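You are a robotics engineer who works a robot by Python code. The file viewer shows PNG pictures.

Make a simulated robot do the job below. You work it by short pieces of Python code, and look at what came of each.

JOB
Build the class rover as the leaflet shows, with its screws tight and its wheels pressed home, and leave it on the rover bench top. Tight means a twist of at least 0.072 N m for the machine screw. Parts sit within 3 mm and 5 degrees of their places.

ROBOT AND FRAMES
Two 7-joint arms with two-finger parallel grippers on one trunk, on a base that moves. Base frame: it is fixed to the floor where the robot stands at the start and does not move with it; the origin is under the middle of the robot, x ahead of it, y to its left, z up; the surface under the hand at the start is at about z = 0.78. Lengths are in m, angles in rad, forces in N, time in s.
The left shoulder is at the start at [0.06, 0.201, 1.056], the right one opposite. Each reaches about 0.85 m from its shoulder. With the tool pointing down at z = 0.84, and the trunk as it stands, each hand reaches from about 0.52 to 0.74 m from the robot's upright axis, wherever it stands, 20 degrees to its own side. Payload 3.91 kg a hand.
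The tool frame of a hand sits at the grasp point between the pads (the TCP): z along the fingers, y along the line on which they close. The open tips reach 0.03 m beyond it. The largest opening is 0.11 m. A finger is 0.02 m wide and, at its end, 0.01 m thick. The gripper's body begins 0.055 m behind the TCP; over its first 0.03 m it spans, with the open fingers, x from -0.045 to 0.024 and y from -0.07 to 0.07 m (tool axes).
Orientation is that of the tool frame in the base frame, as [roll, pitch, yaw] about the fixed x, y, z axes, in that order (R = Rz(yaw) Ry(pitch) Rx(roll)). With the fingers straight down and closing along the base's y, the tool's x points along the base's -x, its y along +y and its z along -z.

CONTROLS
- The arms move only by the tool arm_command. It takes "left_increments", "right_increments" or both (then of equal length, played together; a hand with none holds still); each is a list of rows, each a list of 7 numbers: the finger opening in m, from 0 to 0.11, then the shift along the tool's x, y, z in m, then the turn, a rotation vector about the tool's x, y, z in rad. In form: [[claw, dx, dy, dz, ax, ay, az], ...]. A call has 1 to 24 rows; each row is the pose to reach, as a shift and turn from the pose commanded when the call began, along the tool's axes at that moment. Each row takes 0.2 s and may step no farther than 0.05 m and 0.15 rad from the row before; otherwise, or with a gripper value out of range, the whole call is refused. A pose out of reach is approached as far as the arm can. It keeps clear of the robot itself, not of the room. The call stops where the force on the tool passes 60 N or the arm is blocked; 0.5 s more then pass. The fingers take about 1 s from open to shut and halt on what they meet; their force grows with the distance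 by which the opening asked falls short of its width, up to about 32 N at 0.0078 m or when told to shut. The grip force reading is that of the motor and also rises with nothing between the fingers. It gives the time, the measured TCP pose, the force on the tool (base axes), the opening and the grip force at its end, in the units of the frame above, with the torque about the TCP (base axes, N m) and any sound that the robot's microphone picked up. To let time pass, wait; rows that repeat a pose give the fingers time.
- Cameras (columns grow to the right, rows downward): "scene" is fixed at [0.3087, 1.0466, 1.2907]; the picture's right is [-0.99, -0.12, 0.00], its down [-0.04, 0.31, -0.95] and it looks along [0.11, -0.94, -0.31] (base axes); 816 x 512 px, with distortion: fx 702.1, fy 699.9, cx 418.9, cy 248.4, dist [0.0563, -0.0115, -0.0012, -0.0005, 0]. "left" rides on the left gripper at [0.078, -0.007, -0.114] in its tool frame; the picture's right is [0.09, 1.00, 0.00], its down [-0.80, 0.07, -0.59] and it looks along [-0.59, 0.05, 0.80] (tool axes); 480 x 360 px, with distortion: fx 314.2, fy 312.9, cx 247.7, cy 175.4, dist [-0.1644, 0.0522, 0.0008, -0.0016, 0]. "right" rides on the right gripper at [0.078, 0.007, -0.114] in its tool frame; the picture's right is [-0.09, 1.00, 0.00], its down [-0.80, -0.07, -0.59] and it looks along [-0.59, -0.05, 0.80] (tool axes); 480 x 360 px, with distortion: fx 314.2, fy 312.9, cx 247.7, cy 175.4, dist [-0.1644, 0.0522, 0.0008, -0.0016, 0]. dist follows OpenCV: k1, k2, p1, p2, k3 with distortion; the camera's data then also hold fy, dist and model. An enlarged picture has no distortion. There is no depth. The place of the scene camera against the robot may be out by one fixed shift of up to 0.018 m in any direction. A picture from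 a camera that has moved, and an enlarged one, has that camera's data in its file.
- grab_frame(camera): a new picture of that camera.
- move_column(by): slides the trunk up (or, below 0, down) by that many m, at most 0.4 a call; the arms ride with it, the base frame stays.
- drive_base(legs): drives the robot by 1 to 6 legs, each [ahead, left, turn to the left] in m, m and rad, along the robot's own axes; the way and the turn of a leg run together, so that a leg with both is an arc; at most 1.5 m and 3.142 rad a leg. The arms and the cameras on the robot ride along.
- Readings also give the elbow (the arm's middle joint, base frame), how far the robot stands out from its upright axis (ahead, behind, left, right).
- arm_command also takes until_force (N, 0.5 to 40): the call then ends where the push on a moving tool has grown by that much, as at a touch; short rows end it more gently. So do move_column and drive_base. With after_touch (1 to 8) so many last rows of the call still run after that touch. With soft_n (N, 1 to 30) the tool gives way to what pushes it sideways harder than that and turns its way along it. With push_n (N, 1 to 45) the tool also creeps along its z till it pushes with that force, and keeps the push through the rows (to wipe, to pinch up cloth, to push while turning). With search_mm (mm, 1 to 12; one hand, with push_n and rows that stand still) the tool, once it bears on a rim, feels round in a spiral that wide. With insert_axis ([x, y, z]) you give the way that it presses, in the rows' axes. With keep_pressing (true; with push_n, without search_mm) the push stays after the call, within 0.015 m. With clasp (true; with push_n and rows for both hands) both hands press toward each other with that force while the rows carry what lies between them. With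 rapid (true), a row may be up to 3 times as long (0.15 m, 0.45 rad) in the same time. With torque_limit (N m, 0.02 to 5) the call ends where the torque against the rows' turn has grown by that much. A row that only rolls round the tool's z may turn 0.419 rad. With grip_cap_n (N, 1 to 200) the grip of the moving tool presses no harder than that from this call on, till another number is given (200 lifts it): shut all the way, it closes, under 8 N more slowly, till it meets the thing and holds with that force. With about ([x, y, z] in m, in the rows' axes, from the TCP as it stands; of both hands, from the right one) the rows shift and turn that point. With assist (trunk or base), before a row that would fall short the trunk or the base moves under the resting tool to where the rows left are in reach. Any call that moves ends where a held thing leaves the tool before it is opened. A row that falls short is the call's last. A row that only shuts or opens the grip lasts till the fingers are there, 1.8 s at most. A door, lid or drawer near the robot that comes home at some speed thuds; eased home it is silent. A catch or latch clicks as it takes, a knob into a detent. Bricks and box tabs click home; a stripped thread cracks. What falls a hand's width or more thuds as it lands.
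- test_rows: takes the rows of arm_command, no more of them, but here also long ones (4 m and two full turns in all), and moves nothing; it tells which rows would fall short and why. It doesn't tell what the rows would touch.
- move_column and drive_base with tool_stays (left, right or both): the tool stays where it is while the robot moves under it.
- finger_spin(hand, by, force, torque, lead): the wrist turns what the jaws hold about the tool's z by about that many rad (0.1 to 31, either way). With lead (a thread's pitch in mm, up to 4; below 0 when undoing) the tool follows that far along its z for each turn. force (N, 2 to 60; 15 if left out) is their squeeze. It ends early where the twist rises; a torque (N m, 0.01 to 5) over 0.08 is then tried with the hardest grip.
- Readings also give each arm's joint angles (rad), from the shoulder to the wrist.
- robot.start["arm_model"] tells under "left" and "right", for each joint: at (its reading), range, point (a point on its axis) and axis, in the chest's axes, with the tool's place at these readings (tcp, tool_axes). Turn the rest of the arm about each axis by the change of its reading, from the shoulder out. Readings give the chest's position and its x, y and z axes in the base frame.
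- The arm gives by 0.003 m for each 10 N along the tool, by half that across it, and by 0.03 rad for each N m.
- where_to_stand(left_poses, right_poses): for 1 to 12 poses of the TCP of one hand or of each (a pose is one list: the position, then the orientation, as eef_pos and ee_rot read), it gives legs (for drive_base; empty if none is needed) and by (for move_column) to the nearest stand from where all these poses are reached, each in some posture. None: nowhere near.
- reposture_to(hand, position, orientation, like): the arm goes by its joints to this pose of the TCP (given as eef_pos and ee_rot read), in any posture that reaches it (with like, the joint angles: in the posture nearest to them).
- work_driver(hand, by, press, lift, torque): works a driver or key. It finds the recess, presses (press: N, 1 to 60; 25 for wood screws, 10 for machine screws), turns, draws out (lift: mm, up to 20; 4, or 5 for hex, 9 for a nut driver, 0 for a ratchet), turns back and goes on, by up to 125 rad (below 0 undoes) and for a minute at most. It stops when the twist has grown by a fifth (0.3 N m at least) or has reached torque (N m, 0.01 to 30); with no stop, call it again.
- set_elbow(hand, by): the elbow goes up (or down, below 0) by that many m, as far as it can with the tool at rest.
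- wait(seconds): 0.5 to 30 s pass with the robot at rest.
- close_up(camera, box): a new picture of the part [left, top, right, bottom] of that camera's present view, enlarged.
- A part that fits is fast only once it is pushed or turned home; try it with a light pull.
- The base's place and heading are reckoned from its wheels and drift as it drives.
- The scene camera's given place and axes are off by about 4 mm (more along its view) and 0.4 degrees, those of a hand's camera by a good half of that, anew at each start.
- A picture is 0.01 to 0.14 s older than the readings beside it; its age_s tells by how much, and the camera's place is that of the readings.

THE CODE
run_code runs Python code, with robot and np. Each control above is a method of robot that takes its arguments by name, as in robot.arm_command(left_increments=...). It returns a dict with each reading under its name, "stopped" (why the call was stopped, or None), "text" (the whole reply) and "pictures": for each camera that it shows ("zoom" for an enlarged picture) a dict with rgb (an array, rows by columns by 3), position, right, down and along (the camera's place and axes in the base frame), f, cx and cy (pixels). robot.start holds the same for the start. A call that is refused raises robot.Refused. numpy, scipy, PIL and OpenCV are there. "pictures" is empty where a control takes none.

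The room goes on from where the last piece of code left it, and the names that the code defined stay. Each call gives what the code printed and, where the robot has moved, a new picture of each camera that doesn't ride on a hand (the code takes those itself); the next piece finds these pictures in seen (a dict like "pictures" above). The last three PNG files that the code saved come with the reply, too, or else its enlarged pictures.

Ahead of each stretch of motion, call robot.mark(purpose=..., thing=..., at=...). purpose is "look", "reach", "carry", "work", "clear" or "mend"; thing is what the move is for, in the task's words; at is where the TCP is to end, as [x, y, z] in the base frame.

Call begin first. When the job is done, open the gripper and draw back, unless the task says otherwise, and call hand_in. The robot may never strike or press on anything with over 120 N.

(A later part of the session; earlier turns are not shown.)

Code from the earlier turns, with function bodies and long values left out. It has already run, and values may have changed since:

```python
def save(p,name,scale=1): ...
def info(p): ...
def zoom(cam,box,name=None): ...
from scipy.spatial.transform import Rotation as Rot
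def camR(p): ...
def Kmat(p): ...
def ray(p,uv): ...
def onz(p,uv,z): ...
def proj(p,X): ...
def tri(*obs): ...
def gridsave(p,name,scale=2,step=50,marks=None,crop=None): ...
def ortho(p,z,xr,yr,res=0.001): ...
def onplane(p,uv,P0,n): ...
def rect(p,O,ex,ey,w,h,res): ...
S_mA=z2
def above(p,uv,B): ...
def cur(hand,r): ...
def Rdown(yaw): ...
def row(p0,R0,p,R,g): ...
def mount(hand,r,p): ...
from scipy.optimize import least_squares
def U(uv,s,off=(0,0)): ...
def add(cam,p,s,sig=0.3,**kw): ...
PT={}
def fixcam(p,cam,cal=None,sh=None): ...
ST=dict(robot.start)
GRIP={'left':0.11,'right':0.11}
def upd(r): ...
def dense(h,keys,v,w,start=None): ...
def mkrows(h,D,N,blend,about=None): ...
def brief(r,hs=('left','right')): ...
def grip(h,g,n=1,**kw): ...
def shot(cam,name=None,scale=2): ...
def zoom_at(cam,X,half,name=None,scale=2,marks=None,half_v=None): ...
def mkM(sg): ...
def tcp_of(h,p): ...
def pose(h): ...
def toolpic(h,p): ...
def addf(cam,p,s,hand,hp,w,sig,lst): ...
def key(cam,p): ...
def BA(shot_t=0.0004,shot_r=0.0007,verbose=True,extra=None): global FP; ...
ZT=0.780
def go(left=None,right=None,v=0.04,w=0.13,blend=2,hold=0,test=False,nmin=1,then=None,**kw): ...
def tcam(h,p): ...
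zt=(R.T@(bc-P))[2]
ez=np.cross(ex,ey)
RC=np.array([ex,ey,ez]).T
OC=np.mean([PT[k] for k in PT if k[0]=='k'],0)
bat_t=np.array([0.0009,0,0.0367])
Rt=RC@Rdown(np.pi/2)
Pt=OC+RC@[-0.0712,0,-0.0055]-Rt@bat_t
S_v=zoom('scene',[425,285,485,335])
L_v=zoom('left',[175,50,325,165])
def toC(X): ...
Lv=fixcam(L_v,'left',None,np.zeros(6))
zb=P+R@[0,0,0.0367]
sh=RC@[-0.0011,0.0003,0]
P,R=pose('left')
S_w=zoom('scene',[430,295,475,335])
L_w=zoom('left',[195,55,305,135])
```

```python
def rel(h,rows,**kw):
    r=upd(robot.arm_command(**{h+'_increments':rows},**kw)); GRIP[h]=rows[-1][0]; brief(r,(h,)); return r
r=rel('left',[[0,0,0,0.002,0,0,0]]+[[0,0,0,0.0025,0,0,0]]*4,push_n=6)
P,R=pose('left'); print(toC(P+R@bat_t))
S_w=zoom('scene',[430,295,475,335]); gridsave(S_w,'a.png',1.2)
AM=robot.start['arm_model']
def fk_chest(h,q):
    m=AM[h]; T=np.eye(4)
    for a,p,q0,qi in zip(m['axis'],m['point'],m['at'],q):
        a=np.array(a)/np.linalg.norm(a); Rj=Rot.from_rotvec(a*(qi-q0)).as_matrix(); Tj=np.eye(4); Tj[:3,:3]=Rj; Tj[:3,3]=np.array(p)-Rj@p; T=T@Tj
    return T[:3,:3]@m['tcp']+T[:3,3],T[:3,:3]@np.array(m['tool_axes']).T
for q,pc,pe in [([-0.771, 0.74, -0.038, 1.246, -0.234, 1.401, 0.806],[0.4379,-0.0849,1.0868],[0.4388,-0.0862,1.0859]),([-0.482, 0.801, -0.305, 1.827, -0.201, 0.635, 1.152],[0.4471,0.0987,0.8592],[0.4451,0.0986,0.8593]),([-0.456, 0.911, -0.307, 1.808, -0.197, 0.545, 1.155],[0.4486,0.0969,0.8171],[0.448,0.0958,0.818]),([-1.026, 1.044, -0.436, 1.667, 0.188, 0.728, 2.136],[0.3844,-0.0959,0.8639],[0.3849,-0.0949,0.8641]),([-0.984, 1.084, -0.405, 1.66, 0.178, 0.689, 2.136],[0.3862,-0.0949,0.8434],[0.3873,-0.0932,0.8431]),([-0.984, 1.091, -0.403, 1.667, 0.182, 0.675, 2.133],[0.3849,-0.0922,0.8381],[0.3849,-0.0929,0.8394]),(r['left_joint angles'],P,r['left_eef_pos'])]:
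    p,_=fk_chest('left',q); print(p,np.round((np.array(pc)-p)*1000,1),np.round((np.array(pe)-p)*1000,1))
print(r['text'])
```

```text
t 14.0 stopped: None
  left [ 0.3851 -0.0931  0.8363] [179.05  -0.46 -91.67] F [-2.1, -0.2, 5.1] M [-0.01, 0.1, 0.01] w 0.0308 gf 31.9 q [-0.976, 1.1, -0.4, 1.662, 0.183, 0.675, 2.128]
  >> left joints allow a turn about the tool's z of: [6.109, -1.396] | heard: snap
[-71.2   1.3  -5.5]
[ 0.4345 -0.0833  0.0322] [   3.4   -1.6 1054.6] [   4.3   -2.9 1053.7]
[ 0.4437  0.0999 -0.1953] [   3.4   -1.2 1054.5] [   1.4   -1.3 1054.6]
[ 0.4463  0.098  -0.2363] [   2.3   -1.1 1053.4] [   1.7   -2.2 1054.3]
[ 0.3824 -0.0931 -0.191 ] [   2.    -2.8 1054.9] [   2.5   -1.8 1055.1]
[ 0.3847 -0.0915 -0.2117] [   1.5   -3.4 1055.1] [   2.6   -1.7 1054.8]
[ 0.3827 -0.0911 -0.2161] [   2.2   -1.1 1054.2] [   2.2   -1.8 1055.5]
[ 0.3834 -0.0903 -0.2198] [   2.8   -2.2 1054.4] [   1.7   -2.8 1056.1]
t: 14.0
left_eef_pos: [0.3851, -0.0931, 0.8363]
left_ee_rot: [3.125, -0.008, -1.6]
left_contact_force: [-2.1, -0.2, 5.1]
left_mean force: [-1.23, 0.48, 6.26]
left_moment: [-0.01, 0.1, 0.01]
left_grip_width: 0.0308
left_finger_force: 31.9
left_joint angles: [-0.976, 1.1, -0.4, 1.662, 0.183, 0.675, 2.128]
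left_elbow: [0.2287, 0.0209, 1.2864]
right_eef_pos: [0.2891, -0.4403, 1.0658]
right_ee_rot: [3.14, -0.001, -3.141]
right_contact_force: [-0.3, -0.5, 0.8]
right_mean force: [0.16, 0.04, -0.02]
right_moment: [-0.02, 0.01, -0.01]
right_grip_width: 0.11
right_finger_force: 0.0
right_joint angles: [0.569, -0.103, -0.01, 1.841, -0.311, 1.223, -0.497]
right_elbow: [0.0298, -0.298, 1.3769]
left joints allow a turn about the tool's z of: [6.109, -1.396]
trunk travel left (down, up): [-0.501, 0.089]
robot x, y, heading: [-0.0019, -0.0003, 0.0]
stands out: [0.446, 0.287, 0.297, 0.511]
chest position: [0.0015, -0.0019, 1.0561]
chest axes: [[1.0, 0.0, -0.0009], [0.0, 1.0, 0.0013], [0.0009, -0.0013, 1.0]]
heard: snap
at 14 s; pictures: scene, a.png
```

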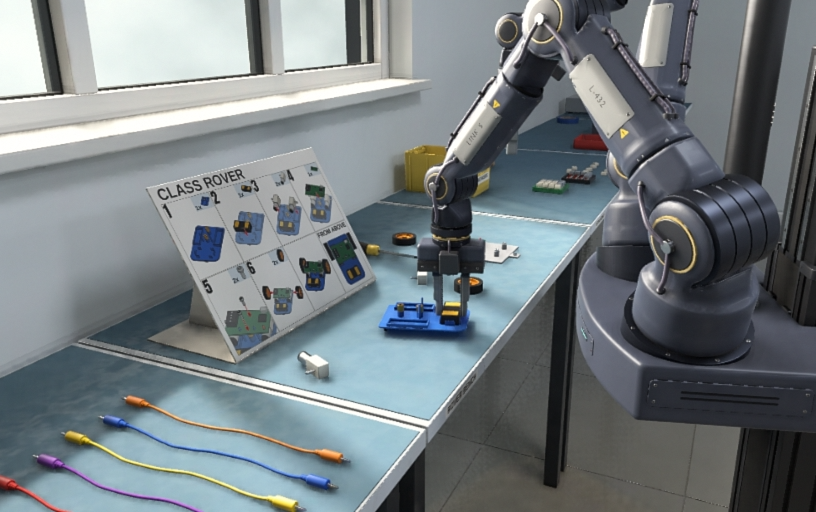

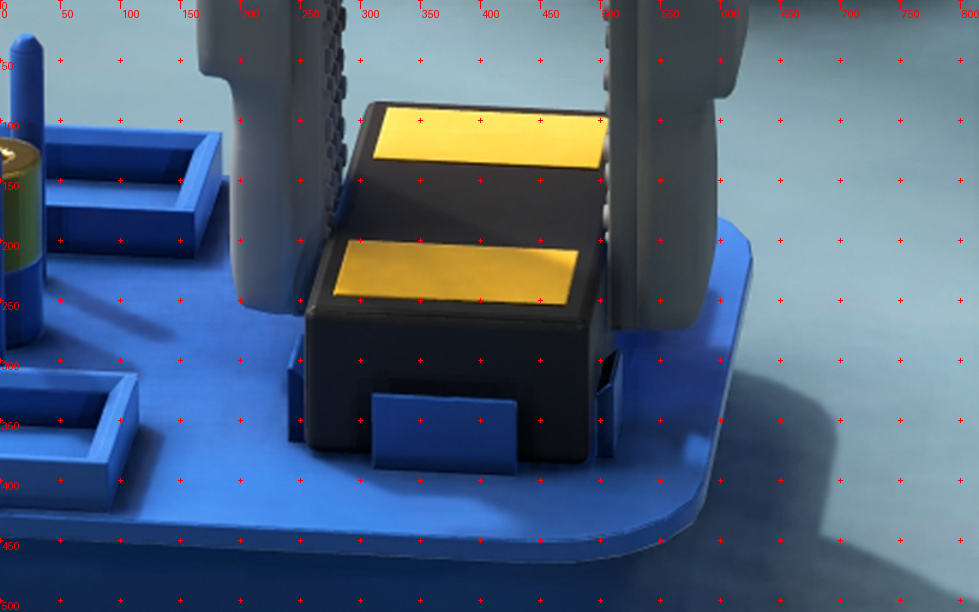

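```python
OFF=np.array([0.0023,-0.0020,1.0547]); RCH=Rot.from_rotvec([0.0012,0.0011,0]).as_matrix()
def pose(h,pic=None):
    pc,Rc=tcp_of(h,pic or robot.grab_frame(camera=h)['pictures'][h]); pe,Re=cur(h,ST); pf_,Rf=fk_chest(h,ST[h+'_joint angles'])
    tr=ST['trunk travel left (down, up)']; dz=-(tr[0]+0.5003); dz=0 if abs(dz)<0.0022 else dz
    pf_=pf_+OFFH[h]+[0,0,dz]
    ps=[pc,pe]+([pf_] if np.linalg.norm(pf_-(pc+pe)/2)<0.003 else [])
    return np.mean(ps,0),Rot.from_matrix(np.array([Rc,Re])).mean().as_matrix()
OFFH={'left':OFF,'right':np.mean([[0.2907,-0.4415,1.066],[0.2893,-0.4401,1.0658],[0.2891,-0.4403,1.0658]],0)-fk_chest('right',[0.569,-0.104,-0.01,1.841,-0.311,1.223,-0.498])[0]}; print(OFFH)
def wcam(h,p):
    "picture with the averaged hand pose and the fitted mount"
    P,R=pose(h,p); t=tcam(h,p); q=dict(t); q['position']=P+R@t['position']; q['right'],q['down'],q['along']=(R@camR(t)).T; return q
Sm=fixcam(S_mA,'scene')
c=np.array([onz(Sm,u,ZT+0.0215) for u in [(448,277),(582,232),(422,124),(292,168)]]); print(c)
dA=(c[0]-c[3]+c[1]-c[2]); dA/=np.linalg.norm(dA); yA=np.arctan2(dA[1],dA[0]); gA=(c[0]+c[1])/2-0.028*dA; print(np.degrees(yA),gA)
robot.mark(purpose='clear',thing='battery',at=[0.386,-0.094,0.875])
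P,R=pose('left')
r=rel('left',[[0.044,0,0,-0.001,0,0,0]],)
robot.mark(purpose='reach',thing='motor',at=[gA[0],gA[1],0.819])
P,R=pose('left')
r=go(left=[(P+[0,0,0.045],None),([gA[0]-0.02,gA[1]-0.02,0.88],Rdown(yA),0.04),([gA[0],gA[1],0.85],None)])
L_a=zoom_at('left',gA+0.005*-dA,85,'a.png',2.5,marks=c)
S_w=zoom('scene',[372,285,477,340]); gridsave(S_w,'b.png',1.6)
```

```text
{'left': array([ 0.0023, -0.002 ,  1.0547]), 'right': array([ 0.003 , -0.0025,  1.0537])}
[[0.5679 0.1188 0.8015]
 [0.5551 0.1058 0.8015]
 [0.5812 0.0805 0.8015]
 [0.5936 0.0938 0.8015]]
135.86087446989882 [0.5816 0.0928 0.8015]
t 14.8 stopped: None
  left [ 0.3863 -0.0921  0.8343] [179.34  -0.17 -91.85] F [0.3, 0.4, 0.1] M [0.01, -0.03, -0.03] w 0.0443 gf 0.0 q [-0.979, 1.101, -0.401, 1.662, 0.182, 0.674, 2.129]
  >> left joints allow a turn about the tool's z of: [6.109, -1.396]
t 17.6 stopped: None
  left [0.5823 0.0924 0.8504] [179.97   0.29 -44.18] F [0.2, 0.7, 0.4] M [0.01, -0.01, -0.02] w 0.0402 gf 0.0 q [-0.543, 1.166, -0.668, 1.223, 0.323, 0.958, 2.388]
  >> left joints allow a turn about the tool's z of: [6.109, -0.873]
  pose left [0.5821 0.092  0.851 ] err [ 0.5 -0.8  1. ] [0.17 0.27 0.04]
at 18 s; pictures: scene, a.png, b.png
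```

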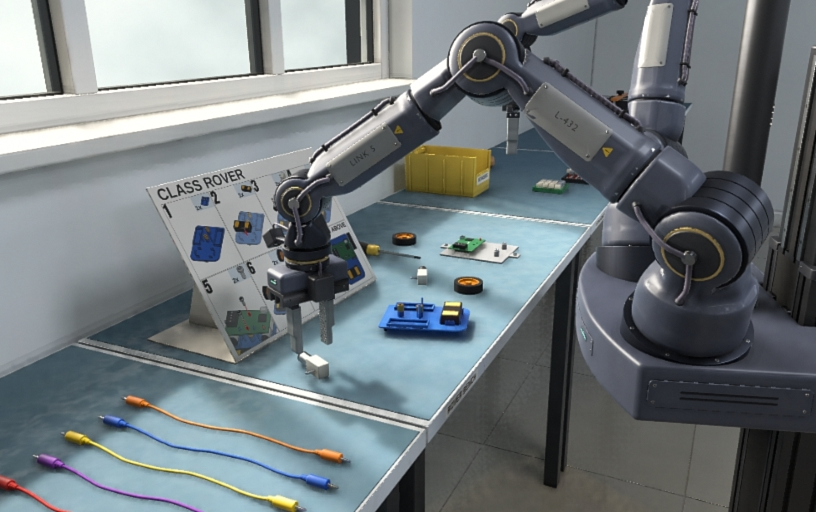

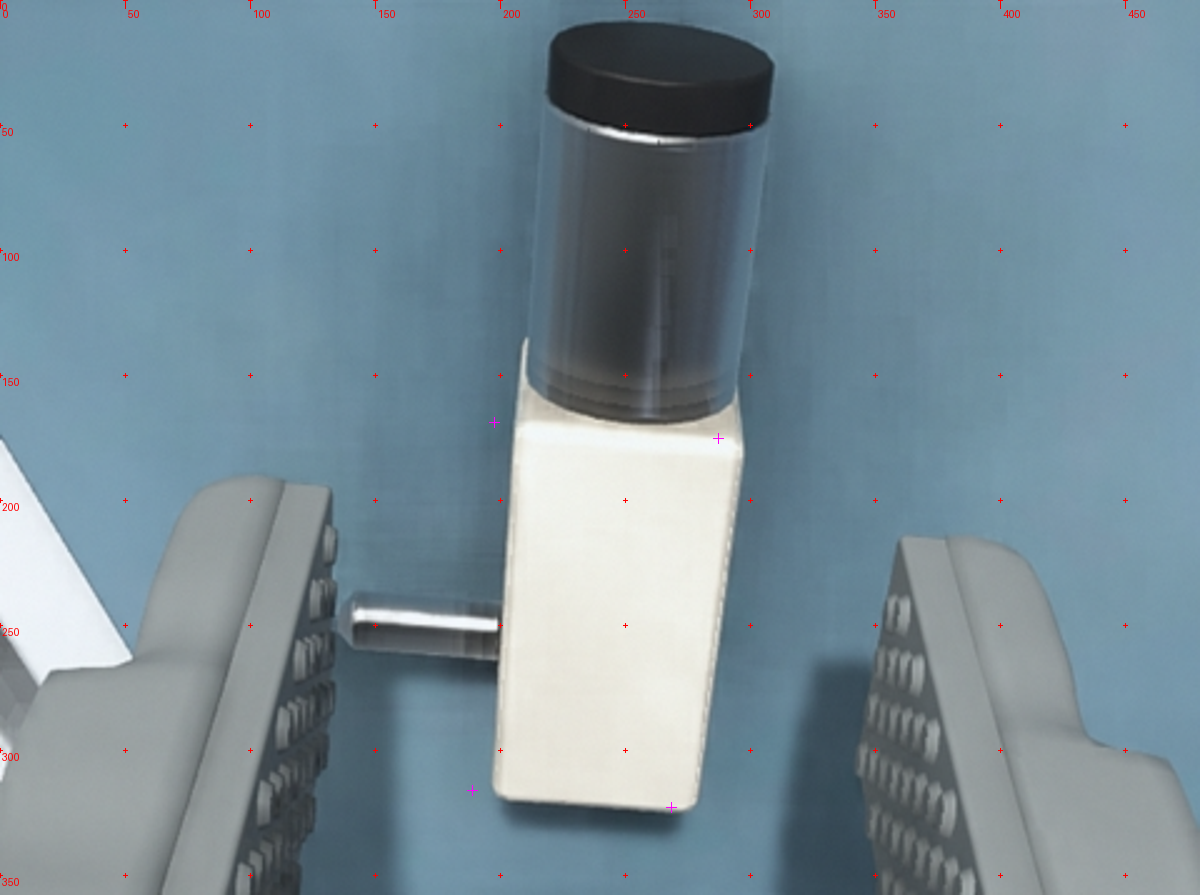

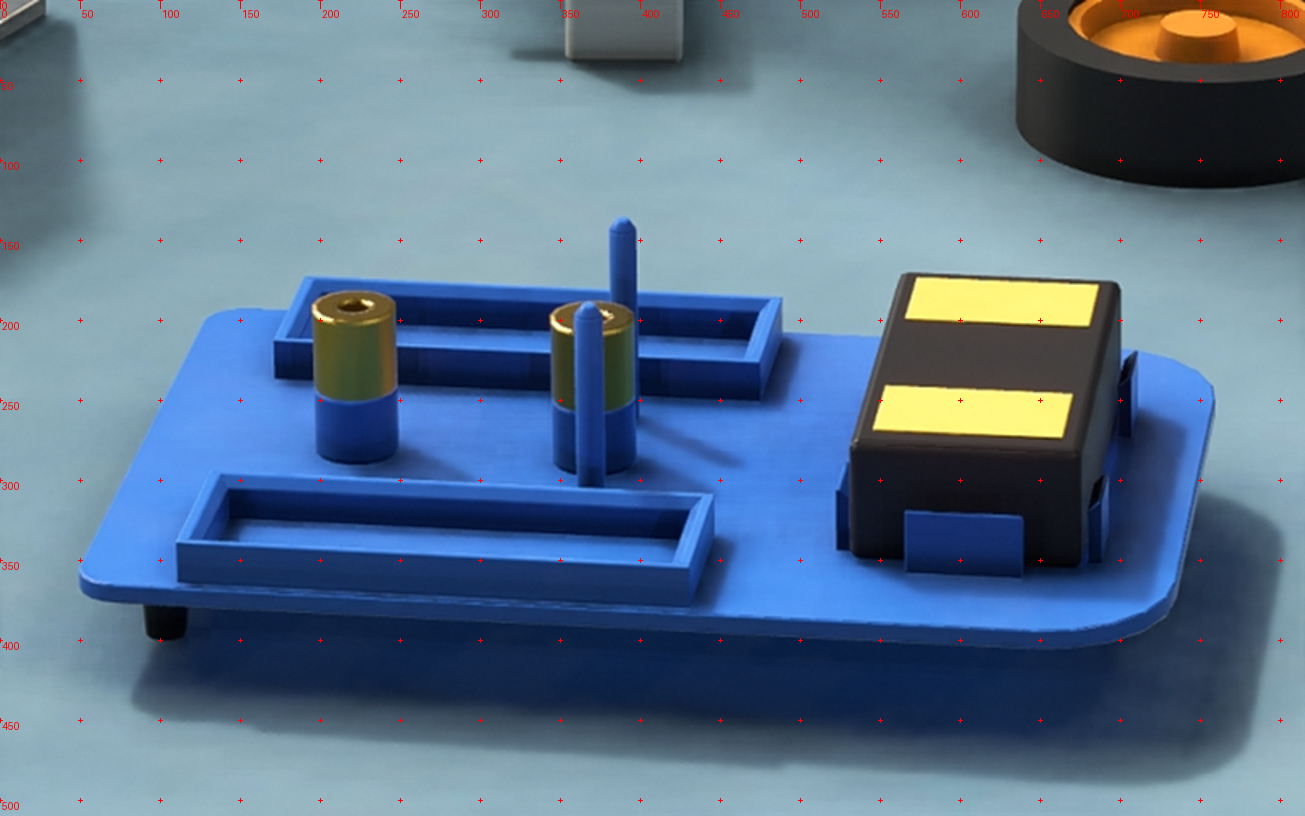

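```python
W=wcam('left',L_a)
c2=np.array([onz(W,U(u,2.5),ZT+0.0212) for u in [(493,798),(697,812),(744,446),(516,426)]]); print(c2,np.round((c2-c)*1000,1))
dA=(c2[0]-c2[3]+c2[1]-c2[2]); dA/=np.linalg.norm(dA); yA=np.arctan2(dA[1],dA[0]); gA=(c2[0]+c2[1])/2-0.028*dA; print(np.degrees(yA),gA)
sh_=onz(W,U((420,623),2.5),ZT+0.011); print('shaft along',(sh_-(c2[0]+c2[1])/2)@dA)
robot.mark(purpose='reach',thing='motor',at=[gA[0],gA[1],0.819])
r=go(left=[([gA[0],gA[1],0.835],Rdown(yA),0.032),([gA[0],gA[1],0.819],None)],v=0.012,then={'left':0.0})
L_a2=zoom('left',[185,40,305,190]); gridsave(L_a2,'a.png',2.5)
```

```text
[[0.5667 0.1182 0.8012]
 [0.5538 0.1046 0.8012]
 [0.5798 0.0796 0.8012]
 [0.5928 0.093  0.8012]] [[-1.3 -0.6 -0.3]
 [-1.4 -1.2 -0.3]
 [-1.4 -0.9 -0.3]
 [-0.9 -0.8 -0.3]]
136.109493001325 [0.5804 0.092  0.8012]
shaft along -0.011773794734277629
t 19.6 stopped: None
  left [0.5797 0.0924 0.8185] [-179.91   -0.23  -44.  ] F [1.1, -0.6, -0.2] M [0.02, 0.0, 0.03] w 0.0176 gf 31.6 q [-0.518, 1.215, -0.648, 1.239, 0.342, 0.885, 2.374]
  >> left joints allow a turn about the tool's z of: [6.109, -0.873]
  pose left [0.5793 0.0921 0.8184] err [-1.1  0.1 -0.6] [-0.05 -0.2  -0.17]
at 20 s; pictures: scene, a.png
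```

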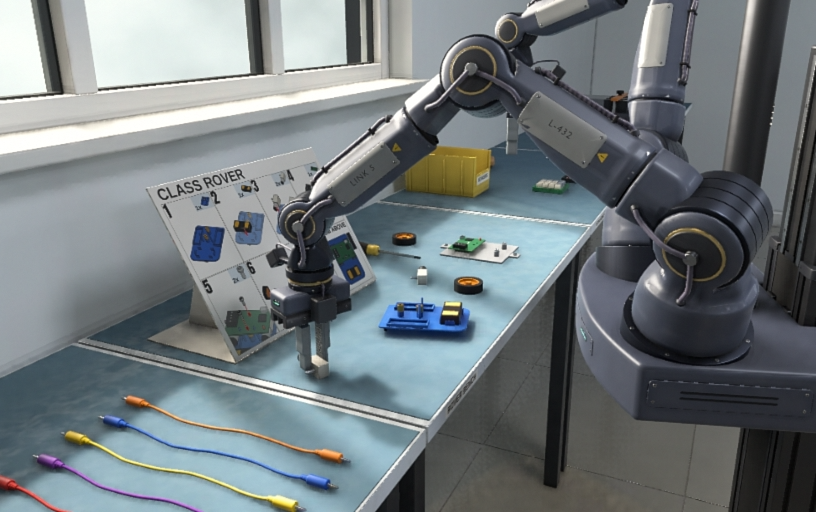

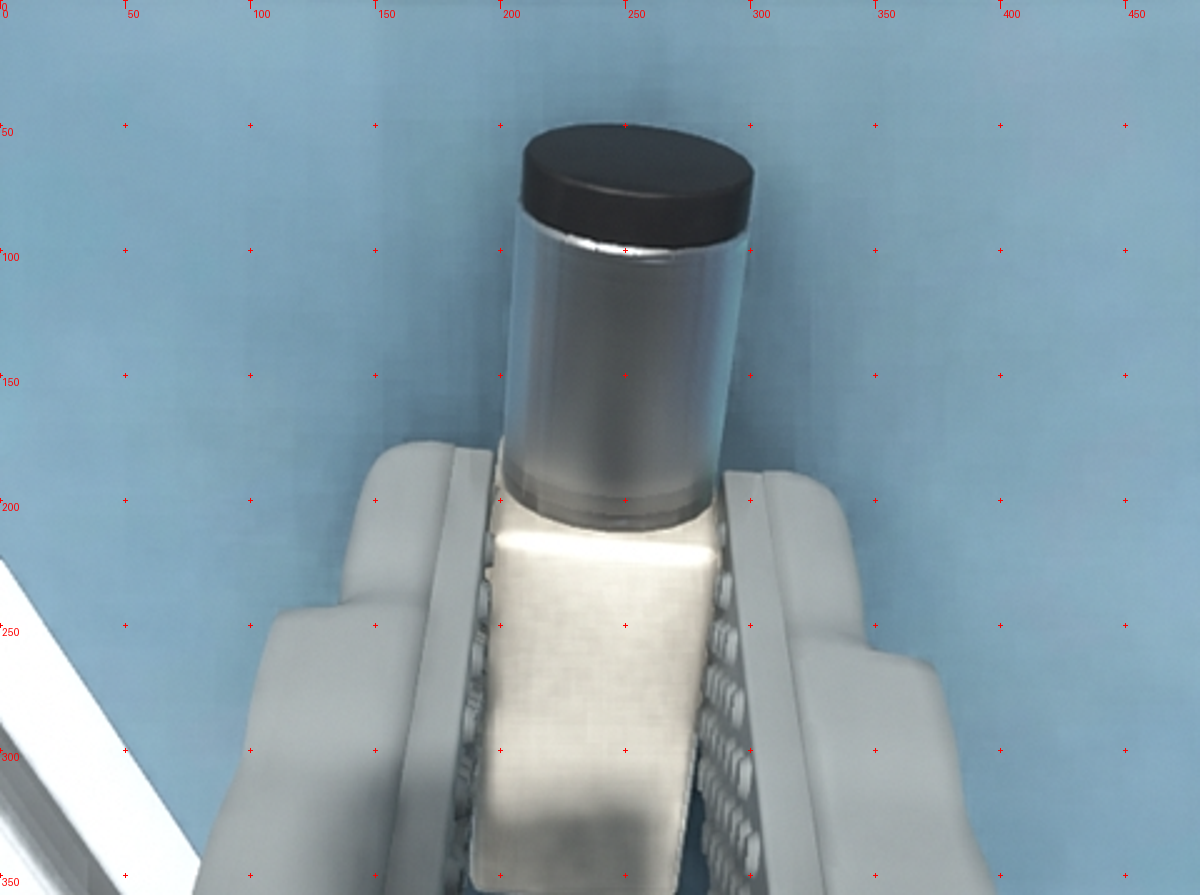

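```python
T=tcam('left',L_a2); P,R=pose('left'); ztop=P[2]-(ZT+0.0215)
cap=onz(T,U((639,160),2.5),ztop+0.0108); capL=onz(T,U((524,153),2.5),ztop+0.0108);capR=onz(T,U((754,175),2.5),ztop+0.0108); e1=onz(T,U((472,888),2.5),ztop); e2=onz(T,U((497,537),2.5),ztop); e3=onz(T,U((716,553),2.5),ztop)
print(ztop,cap*1000,capL*1000,capR*1000,e1*1000,e2*1000,e3*1000)
mot_t=np.array([(cap[0]+e1[0])/2,0,P[2]-ZT]); print(mot_t)
OC=OC+np.array([-0.0005,0.0002,0])
Rt=RC@Rdown(0); Pt=OC+RC@[0,-0.036,-0.0055]-Rt@mot_t; print(Pt)
robot.mark(purpose='carry',thing='motor',at=Pt.tolist())
Rm=Rdown(np.radians(68))
r=go(left=[(P+[0,0,0.04],None),((P+Pt)/2+[-0.01,0,0.065],Rm),(Pt+ez*0.05,Rt),(Pt+ez*0.012,None,None,0.02)],w=0.14)
L_a3=zoom('left',[165,10,325,190]); gridsave(L_a3,'a.png',2.5)
S_w=zoom('scene',[382,275,452,335]); gridsave(S_w,'b.png',1.5)
```

```text
0.016930843948755103 [35.7053 -0.0487 27.7308] [35.4243 -8.7111 27.7308] [35.3965  8.732  27.7308] [-27.1296  -9.1471  16.9308] [ 8.7273 -8.7499 16.9308] [ 8.9161  8.6842 16.9308]
[0.0043 0.     0.0384]
[ 0.46   -0.1327  0.8353]
t 24.6 stopped: None
  left [ 0.4606 -0.1333  0.8461] [179.97  -0.74 178.71] F [0.4, 0.4, -1.0] M [-0.01, 0.02, 0.02] w 0.0175 gf 32.4 q [-0.719, 1.189, -0.101, 1.283, -0.216, 0.911, 0.803]
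  >> left joints allow a turn about the tool's z of: [4.189, -2.793]
  pose left [ 0.4606 -0.1331  0.8465] err [ 0.4 -0.4 -0.8] [ 0.09 -0.15  0.25]
at 25 s; pictures: scene, a.png, b.png
```

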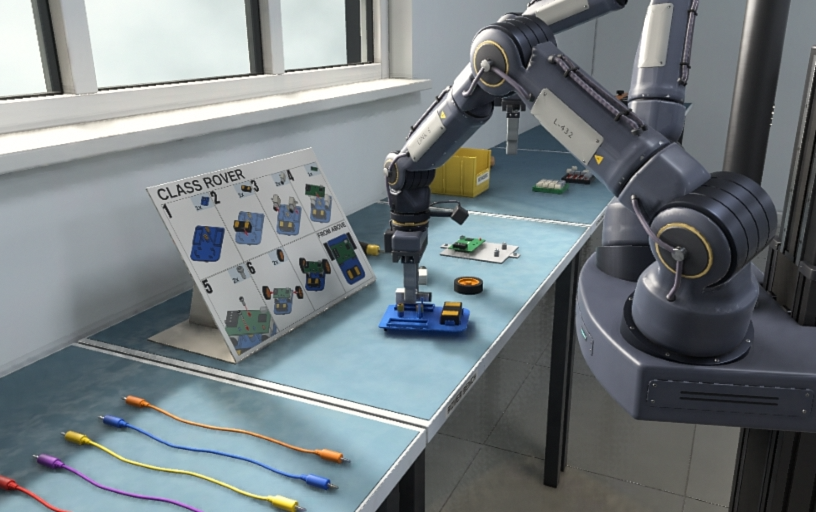

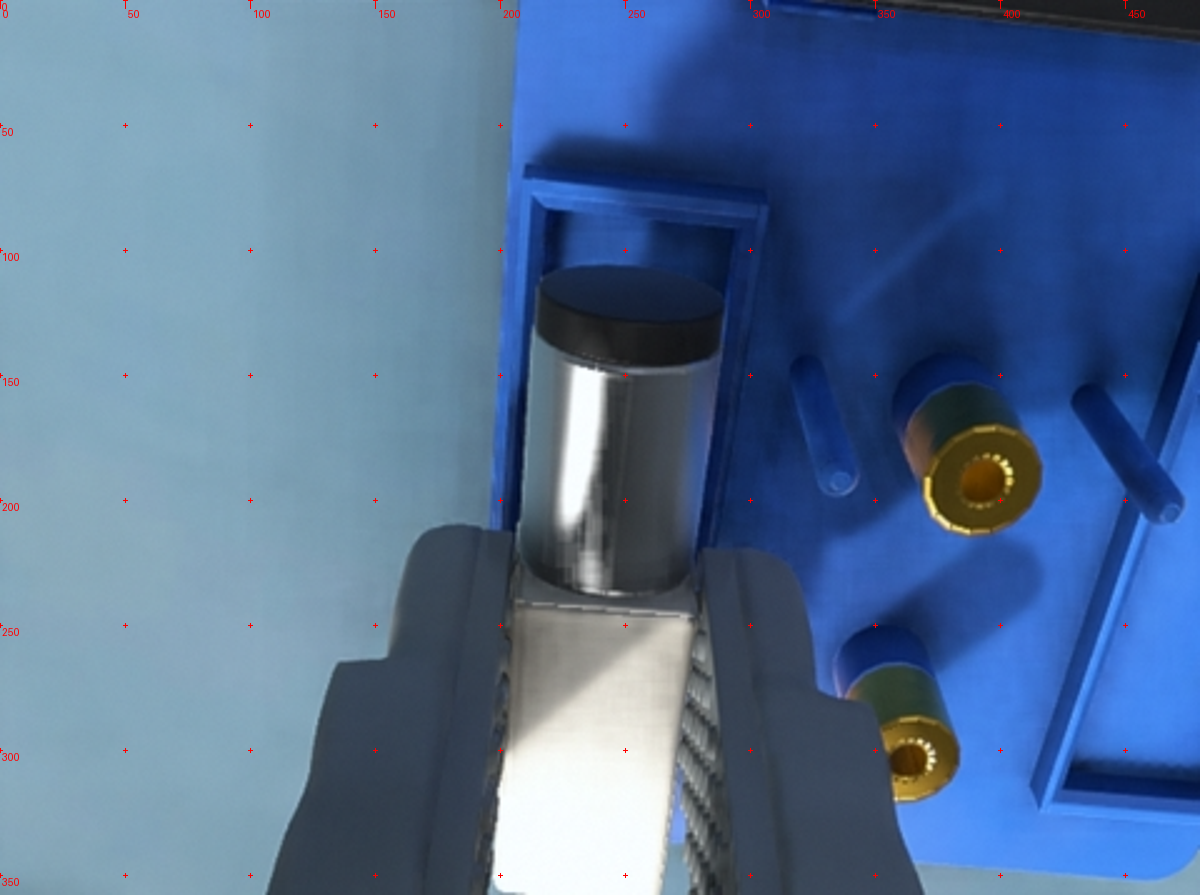

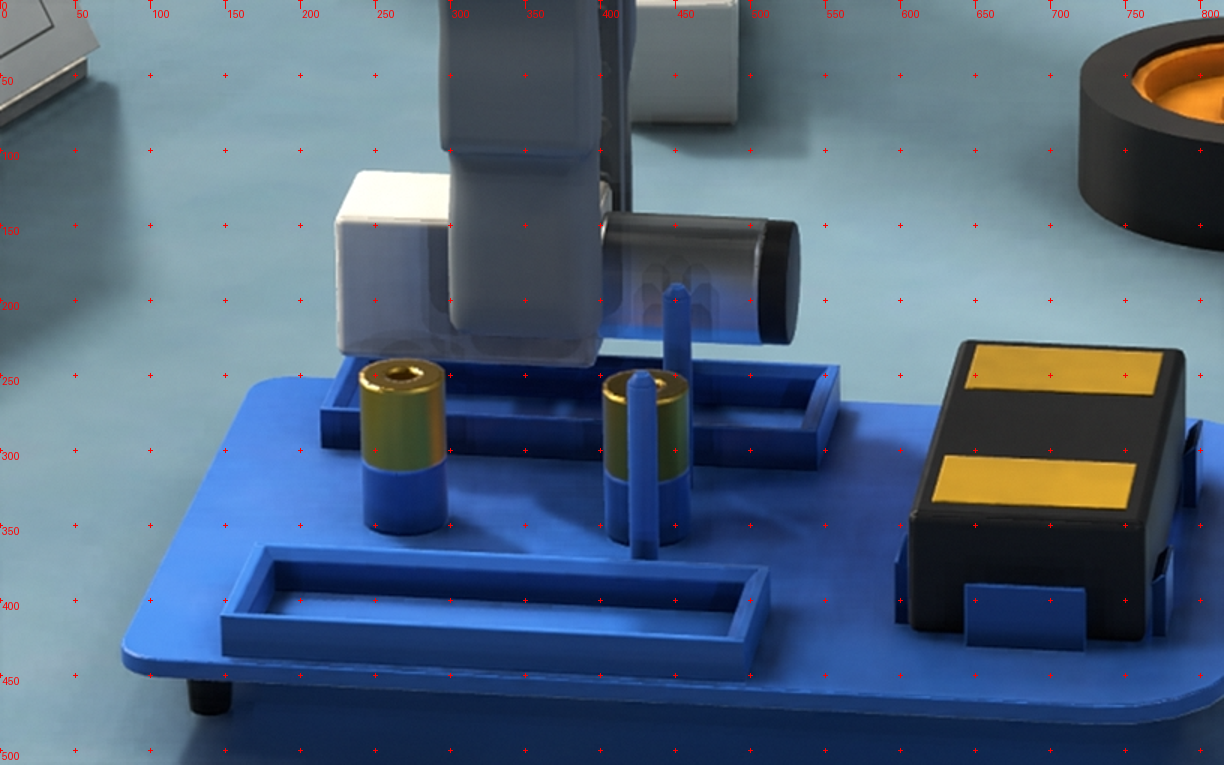

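```python
CM={'pf':(19.1,0,15.6),'pn':(-15,0,15.5),'pinL':(-16.8,16.05,24),'pinR':(-16.8,-16.05,24)}
for sd,sy in(('L',1),('R',-1)):
    for f_,sx in(('f',1),('n',-1)):
        CM['k'+sd+f_+'o']=(35.45*sx,48.2*sy,0); CM['k'+sd+f_+'i']=(35.45*sx,23.7*sy,0)
def fitpose(views,model,O0,R0,st=(0.01,0.01,0.0015),sr=(0.006,0.006,0.05),verbose=True):
    "views: [(camera,scale,{name:uv},sigma_mm)]"
    L=[(ray(c,U(uv,s)),np.array(model[k],float)/1000,sg,k) for c,s,d,sg in views for k,uv in d.items()]
    def f(x):
        R=Rot.from_rotvec(x[3:]).as_matrix()@R0; res=[]
        for (o,v),X,sg,k in L:
            d=O0+x[:3]+R@X-o; res+=list((d-v*(d@v))/(sg*1e-3))
        return np.array(res+list(x[:3]/st)+list(x[3:]/sr))
    s=least_squares(f,np.zeros(6),x_scale=0.001,loss='soft_l1',f_scale=2)
    if verbose: print('shift',np.round(s.x[:3]*1000,1),'turn',np.round(np.degrees(s.x[3:]),2),'res',{l[3]:round(float(np.linalg.norm(s.fun[3*i:3*i+3])*l[2]),2) for i,l in enumerate(L)})
    return O0+s.x[:3],Rot.from_rotvec(s.x[3:]).as_matrix()@R0
W=wcam('left',L_a3); P,R=pose('left')
O2,R2=fitpose([(W,2.5,dict(pn=(982,480),pinR=(841,480),pinL=(1170,512),kRno=(522,177),kRni=(768,204),kLfi=(1039,815),pf=(909,759)),0.2)],CM,OC,RC)
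print('motor in chassis',np.round((P+R@mot_t-O2)@R2*1000,1),np.degrees(Rot.from_matrix(R2.T@R@Rdown(0).T).as_rotvec()))
Sw=fixcam(S_w,'scene')
O3,R3=fitpose([(Sw,1.5,dict(pf=(402,374),pinL=(641,372),pinR=(677,286),kRno=(840,366),kRni=(817,433),kRfi=(321,408),kLni=(769,568),kLno=(745,642),kLfo=(221,616),kLfi=(258,544)),0.3)],CM,OC,RC,st=(0.01,0.002,0.001))
for u in[(335,220),(342,353),(598,366),(796,283)]:
    yy=-0.036+0.009 if u[0]<700 else -0.036
    print(u,np.round((onplane(Sw,U(u,1.5),O3+R3@[0,yy,0],R3[:,1])-O3)@R3*1000,1))
```

```text
shift [-0.6  0.3 -0.4] turn [-0.27 -0.43 -0.25] res {'pn': 0.06, 'pinR': 0.23, 'pinL': 0.11, 'kRno': 0.14, 'kRni': 0.15, 'kLfi': 0.23, 'pf': 0.25}
motor in chassis [  1.4 -36.7   5.9] [0.3457 0.2897 0.5019]
shift [ 0.   0.8 -0. ] turn [-0.04  0.02 -0.37] res {'pf': 0.23, 'pinL': 0.47, 'pinR': 0.27, 'kRno': 0.08, 'kRni': 0.17, 'kRfi': 0.06, 'kLni': 0.2, 'kLno': 0.08, 'kLfo': 0.18, 'kLfi': 0.33}
(335, 220) [ 33.4 -27.   27.4]
(342, 353) [ 32.9 -27.    7.2]
(598, 366) [ -3.8 -27.    7.1]
(796, 283) [-30.9 -36.   17.4]
at 25 s; pictures: none, as the robot has not moved
```

```python
OC,RC=(O2+O3)/2,Rot.from_matrix(np.array([R2,R3])).mean().as_matrix(); ex,ey,ez=RC.T
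def press(h,dp,dR,n,push,g=None,about=None,**kw):
    P,R=pose(h); g=GRIP[h] if g is None else g
    Rn=Rot.from_rotvec(dR).as_matrix()@R; Pn=P+np.array(dp)
    if about is not None: Pn=Pn+R@about-Rn@about
    rw=row(P,R,Pn,Rn,g)
    return rel(h,[rw]*n,push_n=push,**kw)
r=press('left',RC@[-0.00125,0.0007,0],np.radians([-0.2,-0.1,-0.5]),9,6,about=mot_t)
P,R=pose('left'); print(toC(P+R@mot_t), r['left_mean force'])
S_w=zoom('scene',[382,275,452,335]); gridsave(S_w,'b.png',1.5)
L_a3=zoom('left',[165,10,325,190]); gridsave(L_a3,'a.png',2)
```

```text
t 26.5 stopped: None
  left [ 0.4595 -0.1319  0.8336] [-179.68   -0.69  178.25] F [-1.2, 0.3, 6.6] M [0.07, 0.0, -0.02] w 0.0175 gf 31.5 q [-0.71, 1.208, -0.099, 1.292, -0.218, 0.878, 0.796]
  >> left joints allow a turn about the tool's z of: [4.189, -2.793]
[ -0.3 -36.1  -6.3] [-0.59, -0.08, 1.82]
at 27 s; pictures: scene, b.png, a.png
```

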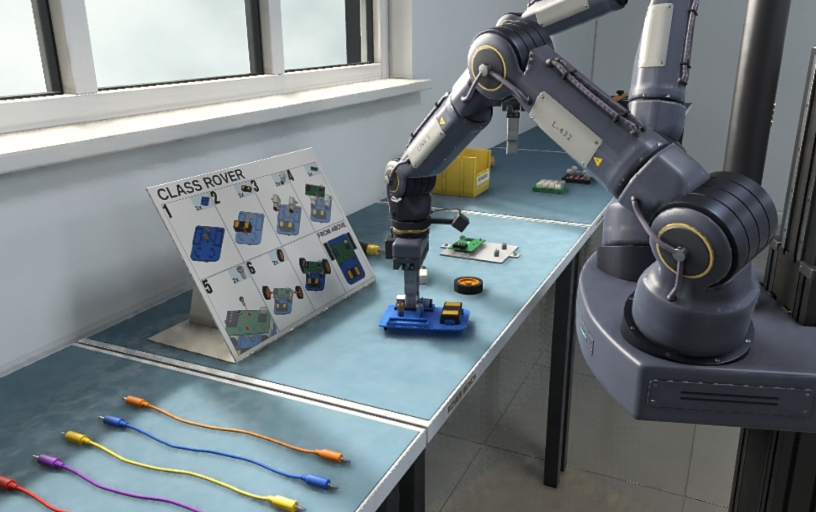

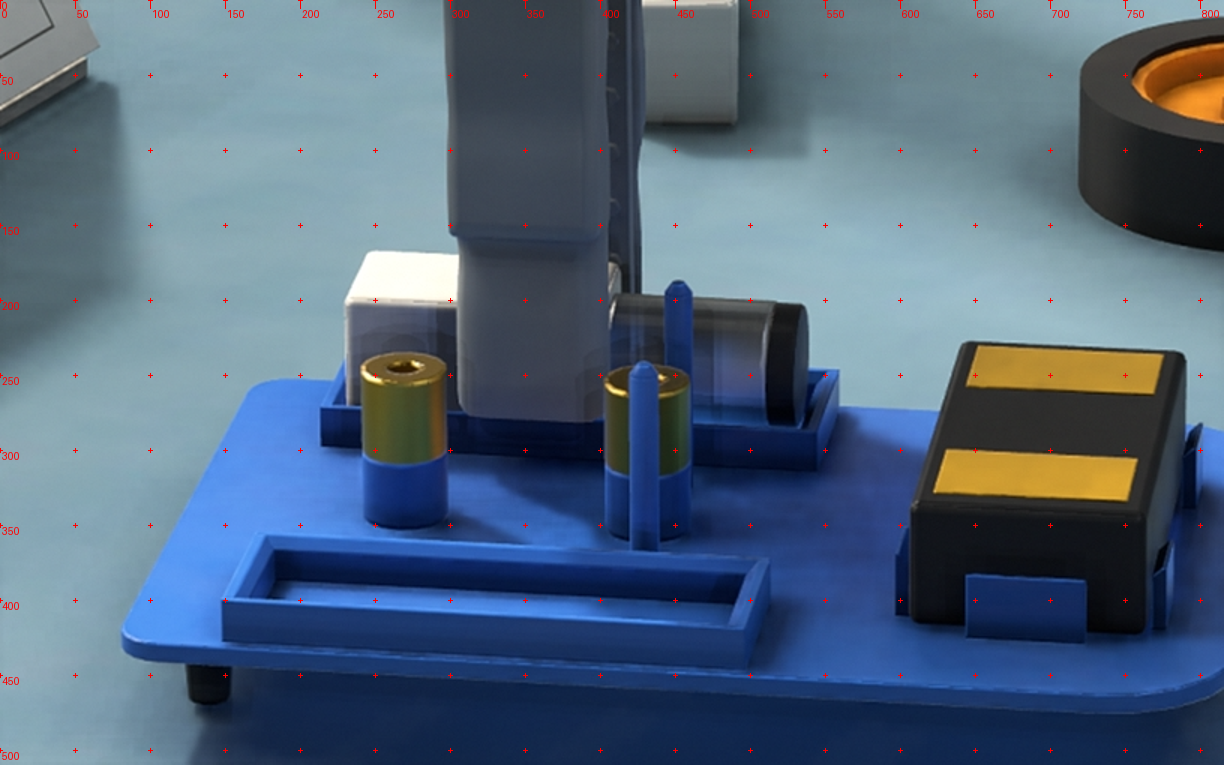

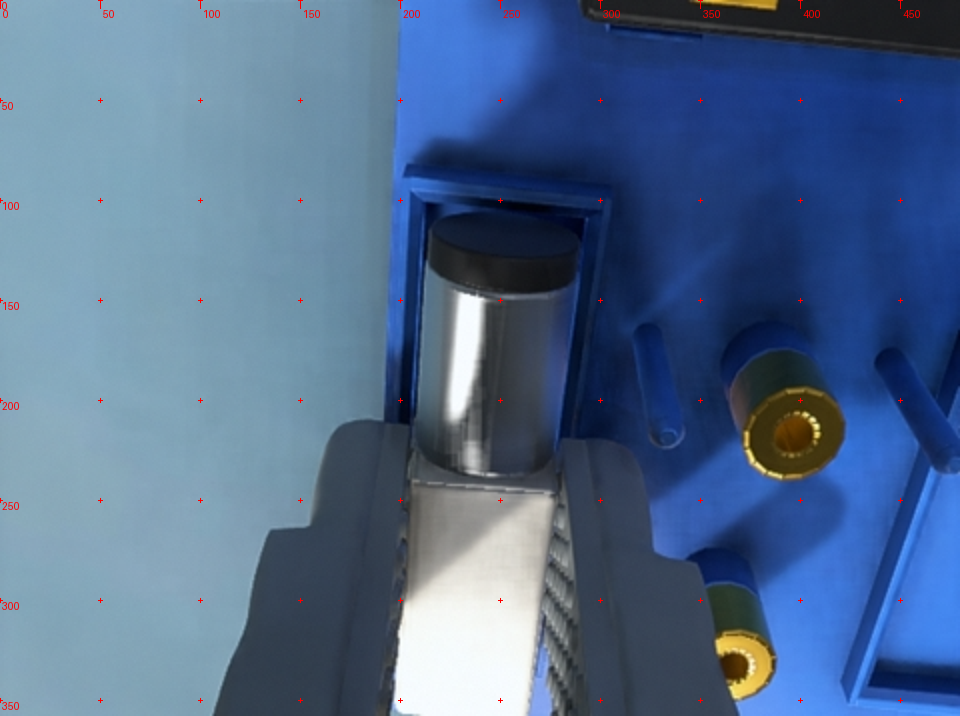

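```python
robot.mark(purpose='clear',thing='motor',at=[0.46,-0.132,0.88])
r=rel('left',[[0.028,0,0,-0.0015,0,0,0]])
Rx=lambda a:Rot.from_euler('x',a).as_matrix(); Ry=lambda a:Rot.from_euler('y',a).as_matrix(); Rz=lambda a:Rot.from_euler('z',a).as_matrix()
def tst(left=None,right=None):
    a={}
    for h,ks in(('left',left),('right',right)):
        if ks:
            P,R=pose(h); a[h+'_increments']=[row(P,R,k[0],k[1],k[2]) for k in ks]
    return robot.test_rows(**a)['text']
eB=(PT['mB1']+PT['mB2'])/2; dB=eB-(PT['mB3']+PT['mB4'])/2; dB[2]=0; dB/=np.linalg.norm(dB); yB=np.arctan2(dB[1],dB[0]); gB=eB-0.053*dB; print(np.degrees(yB),gB)
RLh=Rx(-np.pi/2)@Rdown(0); RRh=Rx(np.pi/2)@Rdown(0)
P,R=pose('left')
for H in([0.45,-0.12,0.96],[0.42,-0.1,0.96],[0.48,-0.12,0.96],[0.45,-0.15,1.02]):
    H=np.array(H); pl=H+[0,0.0275,0]; pr=H+[-0.025,-0.023,0]
    print(H,tst(left=[(P+[0,0,0.06],R,0.03),(pl+[0,0.05,0],RLh,0.035),(pl+[0,0.05,0],RLh,0.035),(pl+[0,0.05,0],RLh,0.035),(pl,RLh,0.035),(pl,RLh,0.018)],
      right=[([gB[0],gB[1],0.88],Rdown(yB),0.035),([gB[0],gB[1],0.814],Rdown(yB),0.035),([gB[0],gB[1],0.88],Rdown(yB),0.017),(pr,RRh,0.017),(pr,RRh,0.017),(pr,RRh,0.017)]))
S_w=zoom('scene',[382,275,452,335]); gridsave(S_w,'b.png',1.5)
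```

```text
t 27.2 stopped: None
  left [ 0.4594 -0.132   0.8323] [-179.68   -0.69  178.36] F [0.0, 0.2, 0.1] M [-0.02, 0.02, -0.04] w 0.0275 gf 0.0 q [-0.709, 1.213, -0.099, 1.288, -0.218, 0.878, 0.794]
  >> left joints allow a turn about the tool's z of: [4.189, -2.793]
95.97397319071362 [ 0.4657 -0.3482  0.8009]
[ 0.45 -0.12  0.96] every row is in reach
[ 0.42 -0.1   0.96] every row is in reach
[ 0.48 -0.12  0.96] every row is in reach
[ 0.45 -0.15  1.02] every row is in reach
at 27 s; pictures: scene, b.png
```

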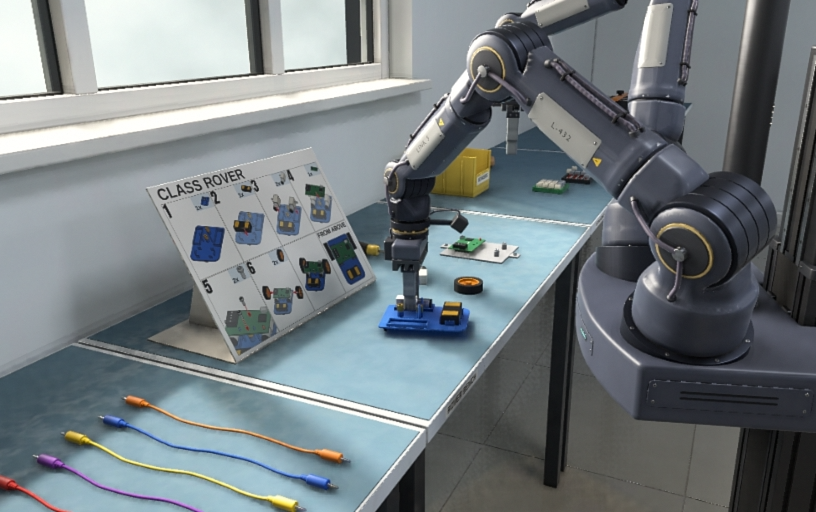

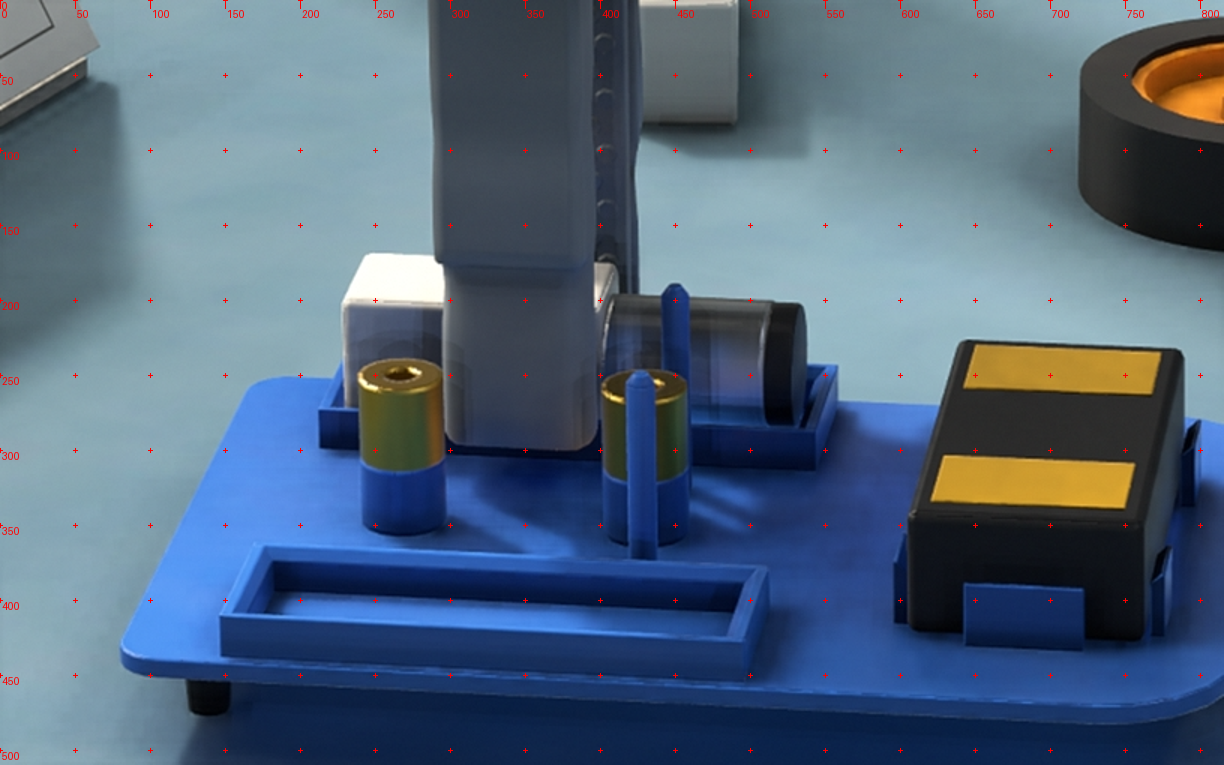

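```python
H=np.array([0.45,-0.12,0.96]); pl=H+[0,0.0275,0]
P,R=pose('left')
robot.mark(purpose='reach',thing='second motor',at=[gB[0],gB[1],0.814])
r=go(left=[(P+[0,0,0.045],None,None,0.025),(P+[0,0.01,0.08],None),(pl+[0,0.055,0],RLh,0.036)],right=[([gB[0],gB[1],0.91],Rdown(yB),0.036),([gB[0],gB[1],0.848],None,None,0.025)])
R_a=zoom_at('right',gB+0.02*dB,85,'a.png',2.5,marks=[PT['mB%d'%i] for i in(1,2,3,4)])
S_w=zoom('scene',[392,225,462,295]); gridsave(S_w,'b.png',1.5); print(ST['left_elbow'],ST['right_elbow'])
```

```text
t 32.3 stopped: None
  left [ 0.4496 -0.0353  0.9603] [-90.18   0.11 179.85] F [0.0, 0.3, 0.1] M [0.01, -0.01, -0.02] w 0.0358 gf 0.2 q [0.75, 1.388, 1.052, 1.815, 0.281, 0.553, -0.473]
  right [ 0.4645 -0.3468  0.8496] [-179.85   -0.06  -83.82] F [0.0, 0.2, -0.1] M [-0.02, 0.0, 0.02] w 0.0361 gf 0.1 q [0.438, 0.653, 0.155, 1.709, -0.635, 0.771, -1.539]
  >> left joints allow a turn about the tool's z of: [3.491, -4.189] | right joints allow a turn about the tool's z of: [5.76, -1.745]
  pose left [ 0.4489 -0.0361  0.9604] err [-1.1  1.4  0.4] [ 0.12 -0.17 -0.16]
  pose right [ 0.4651 -0.347   0.8495] err [-0.6  1.3  1.5] [-0.12 -0.12  0.2 ]
[0.3028, 0.4391, 1.0341] [0.2437, -0.3728, 1.2796]
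at 32 s; pictures: scene, a.png, b.png
```

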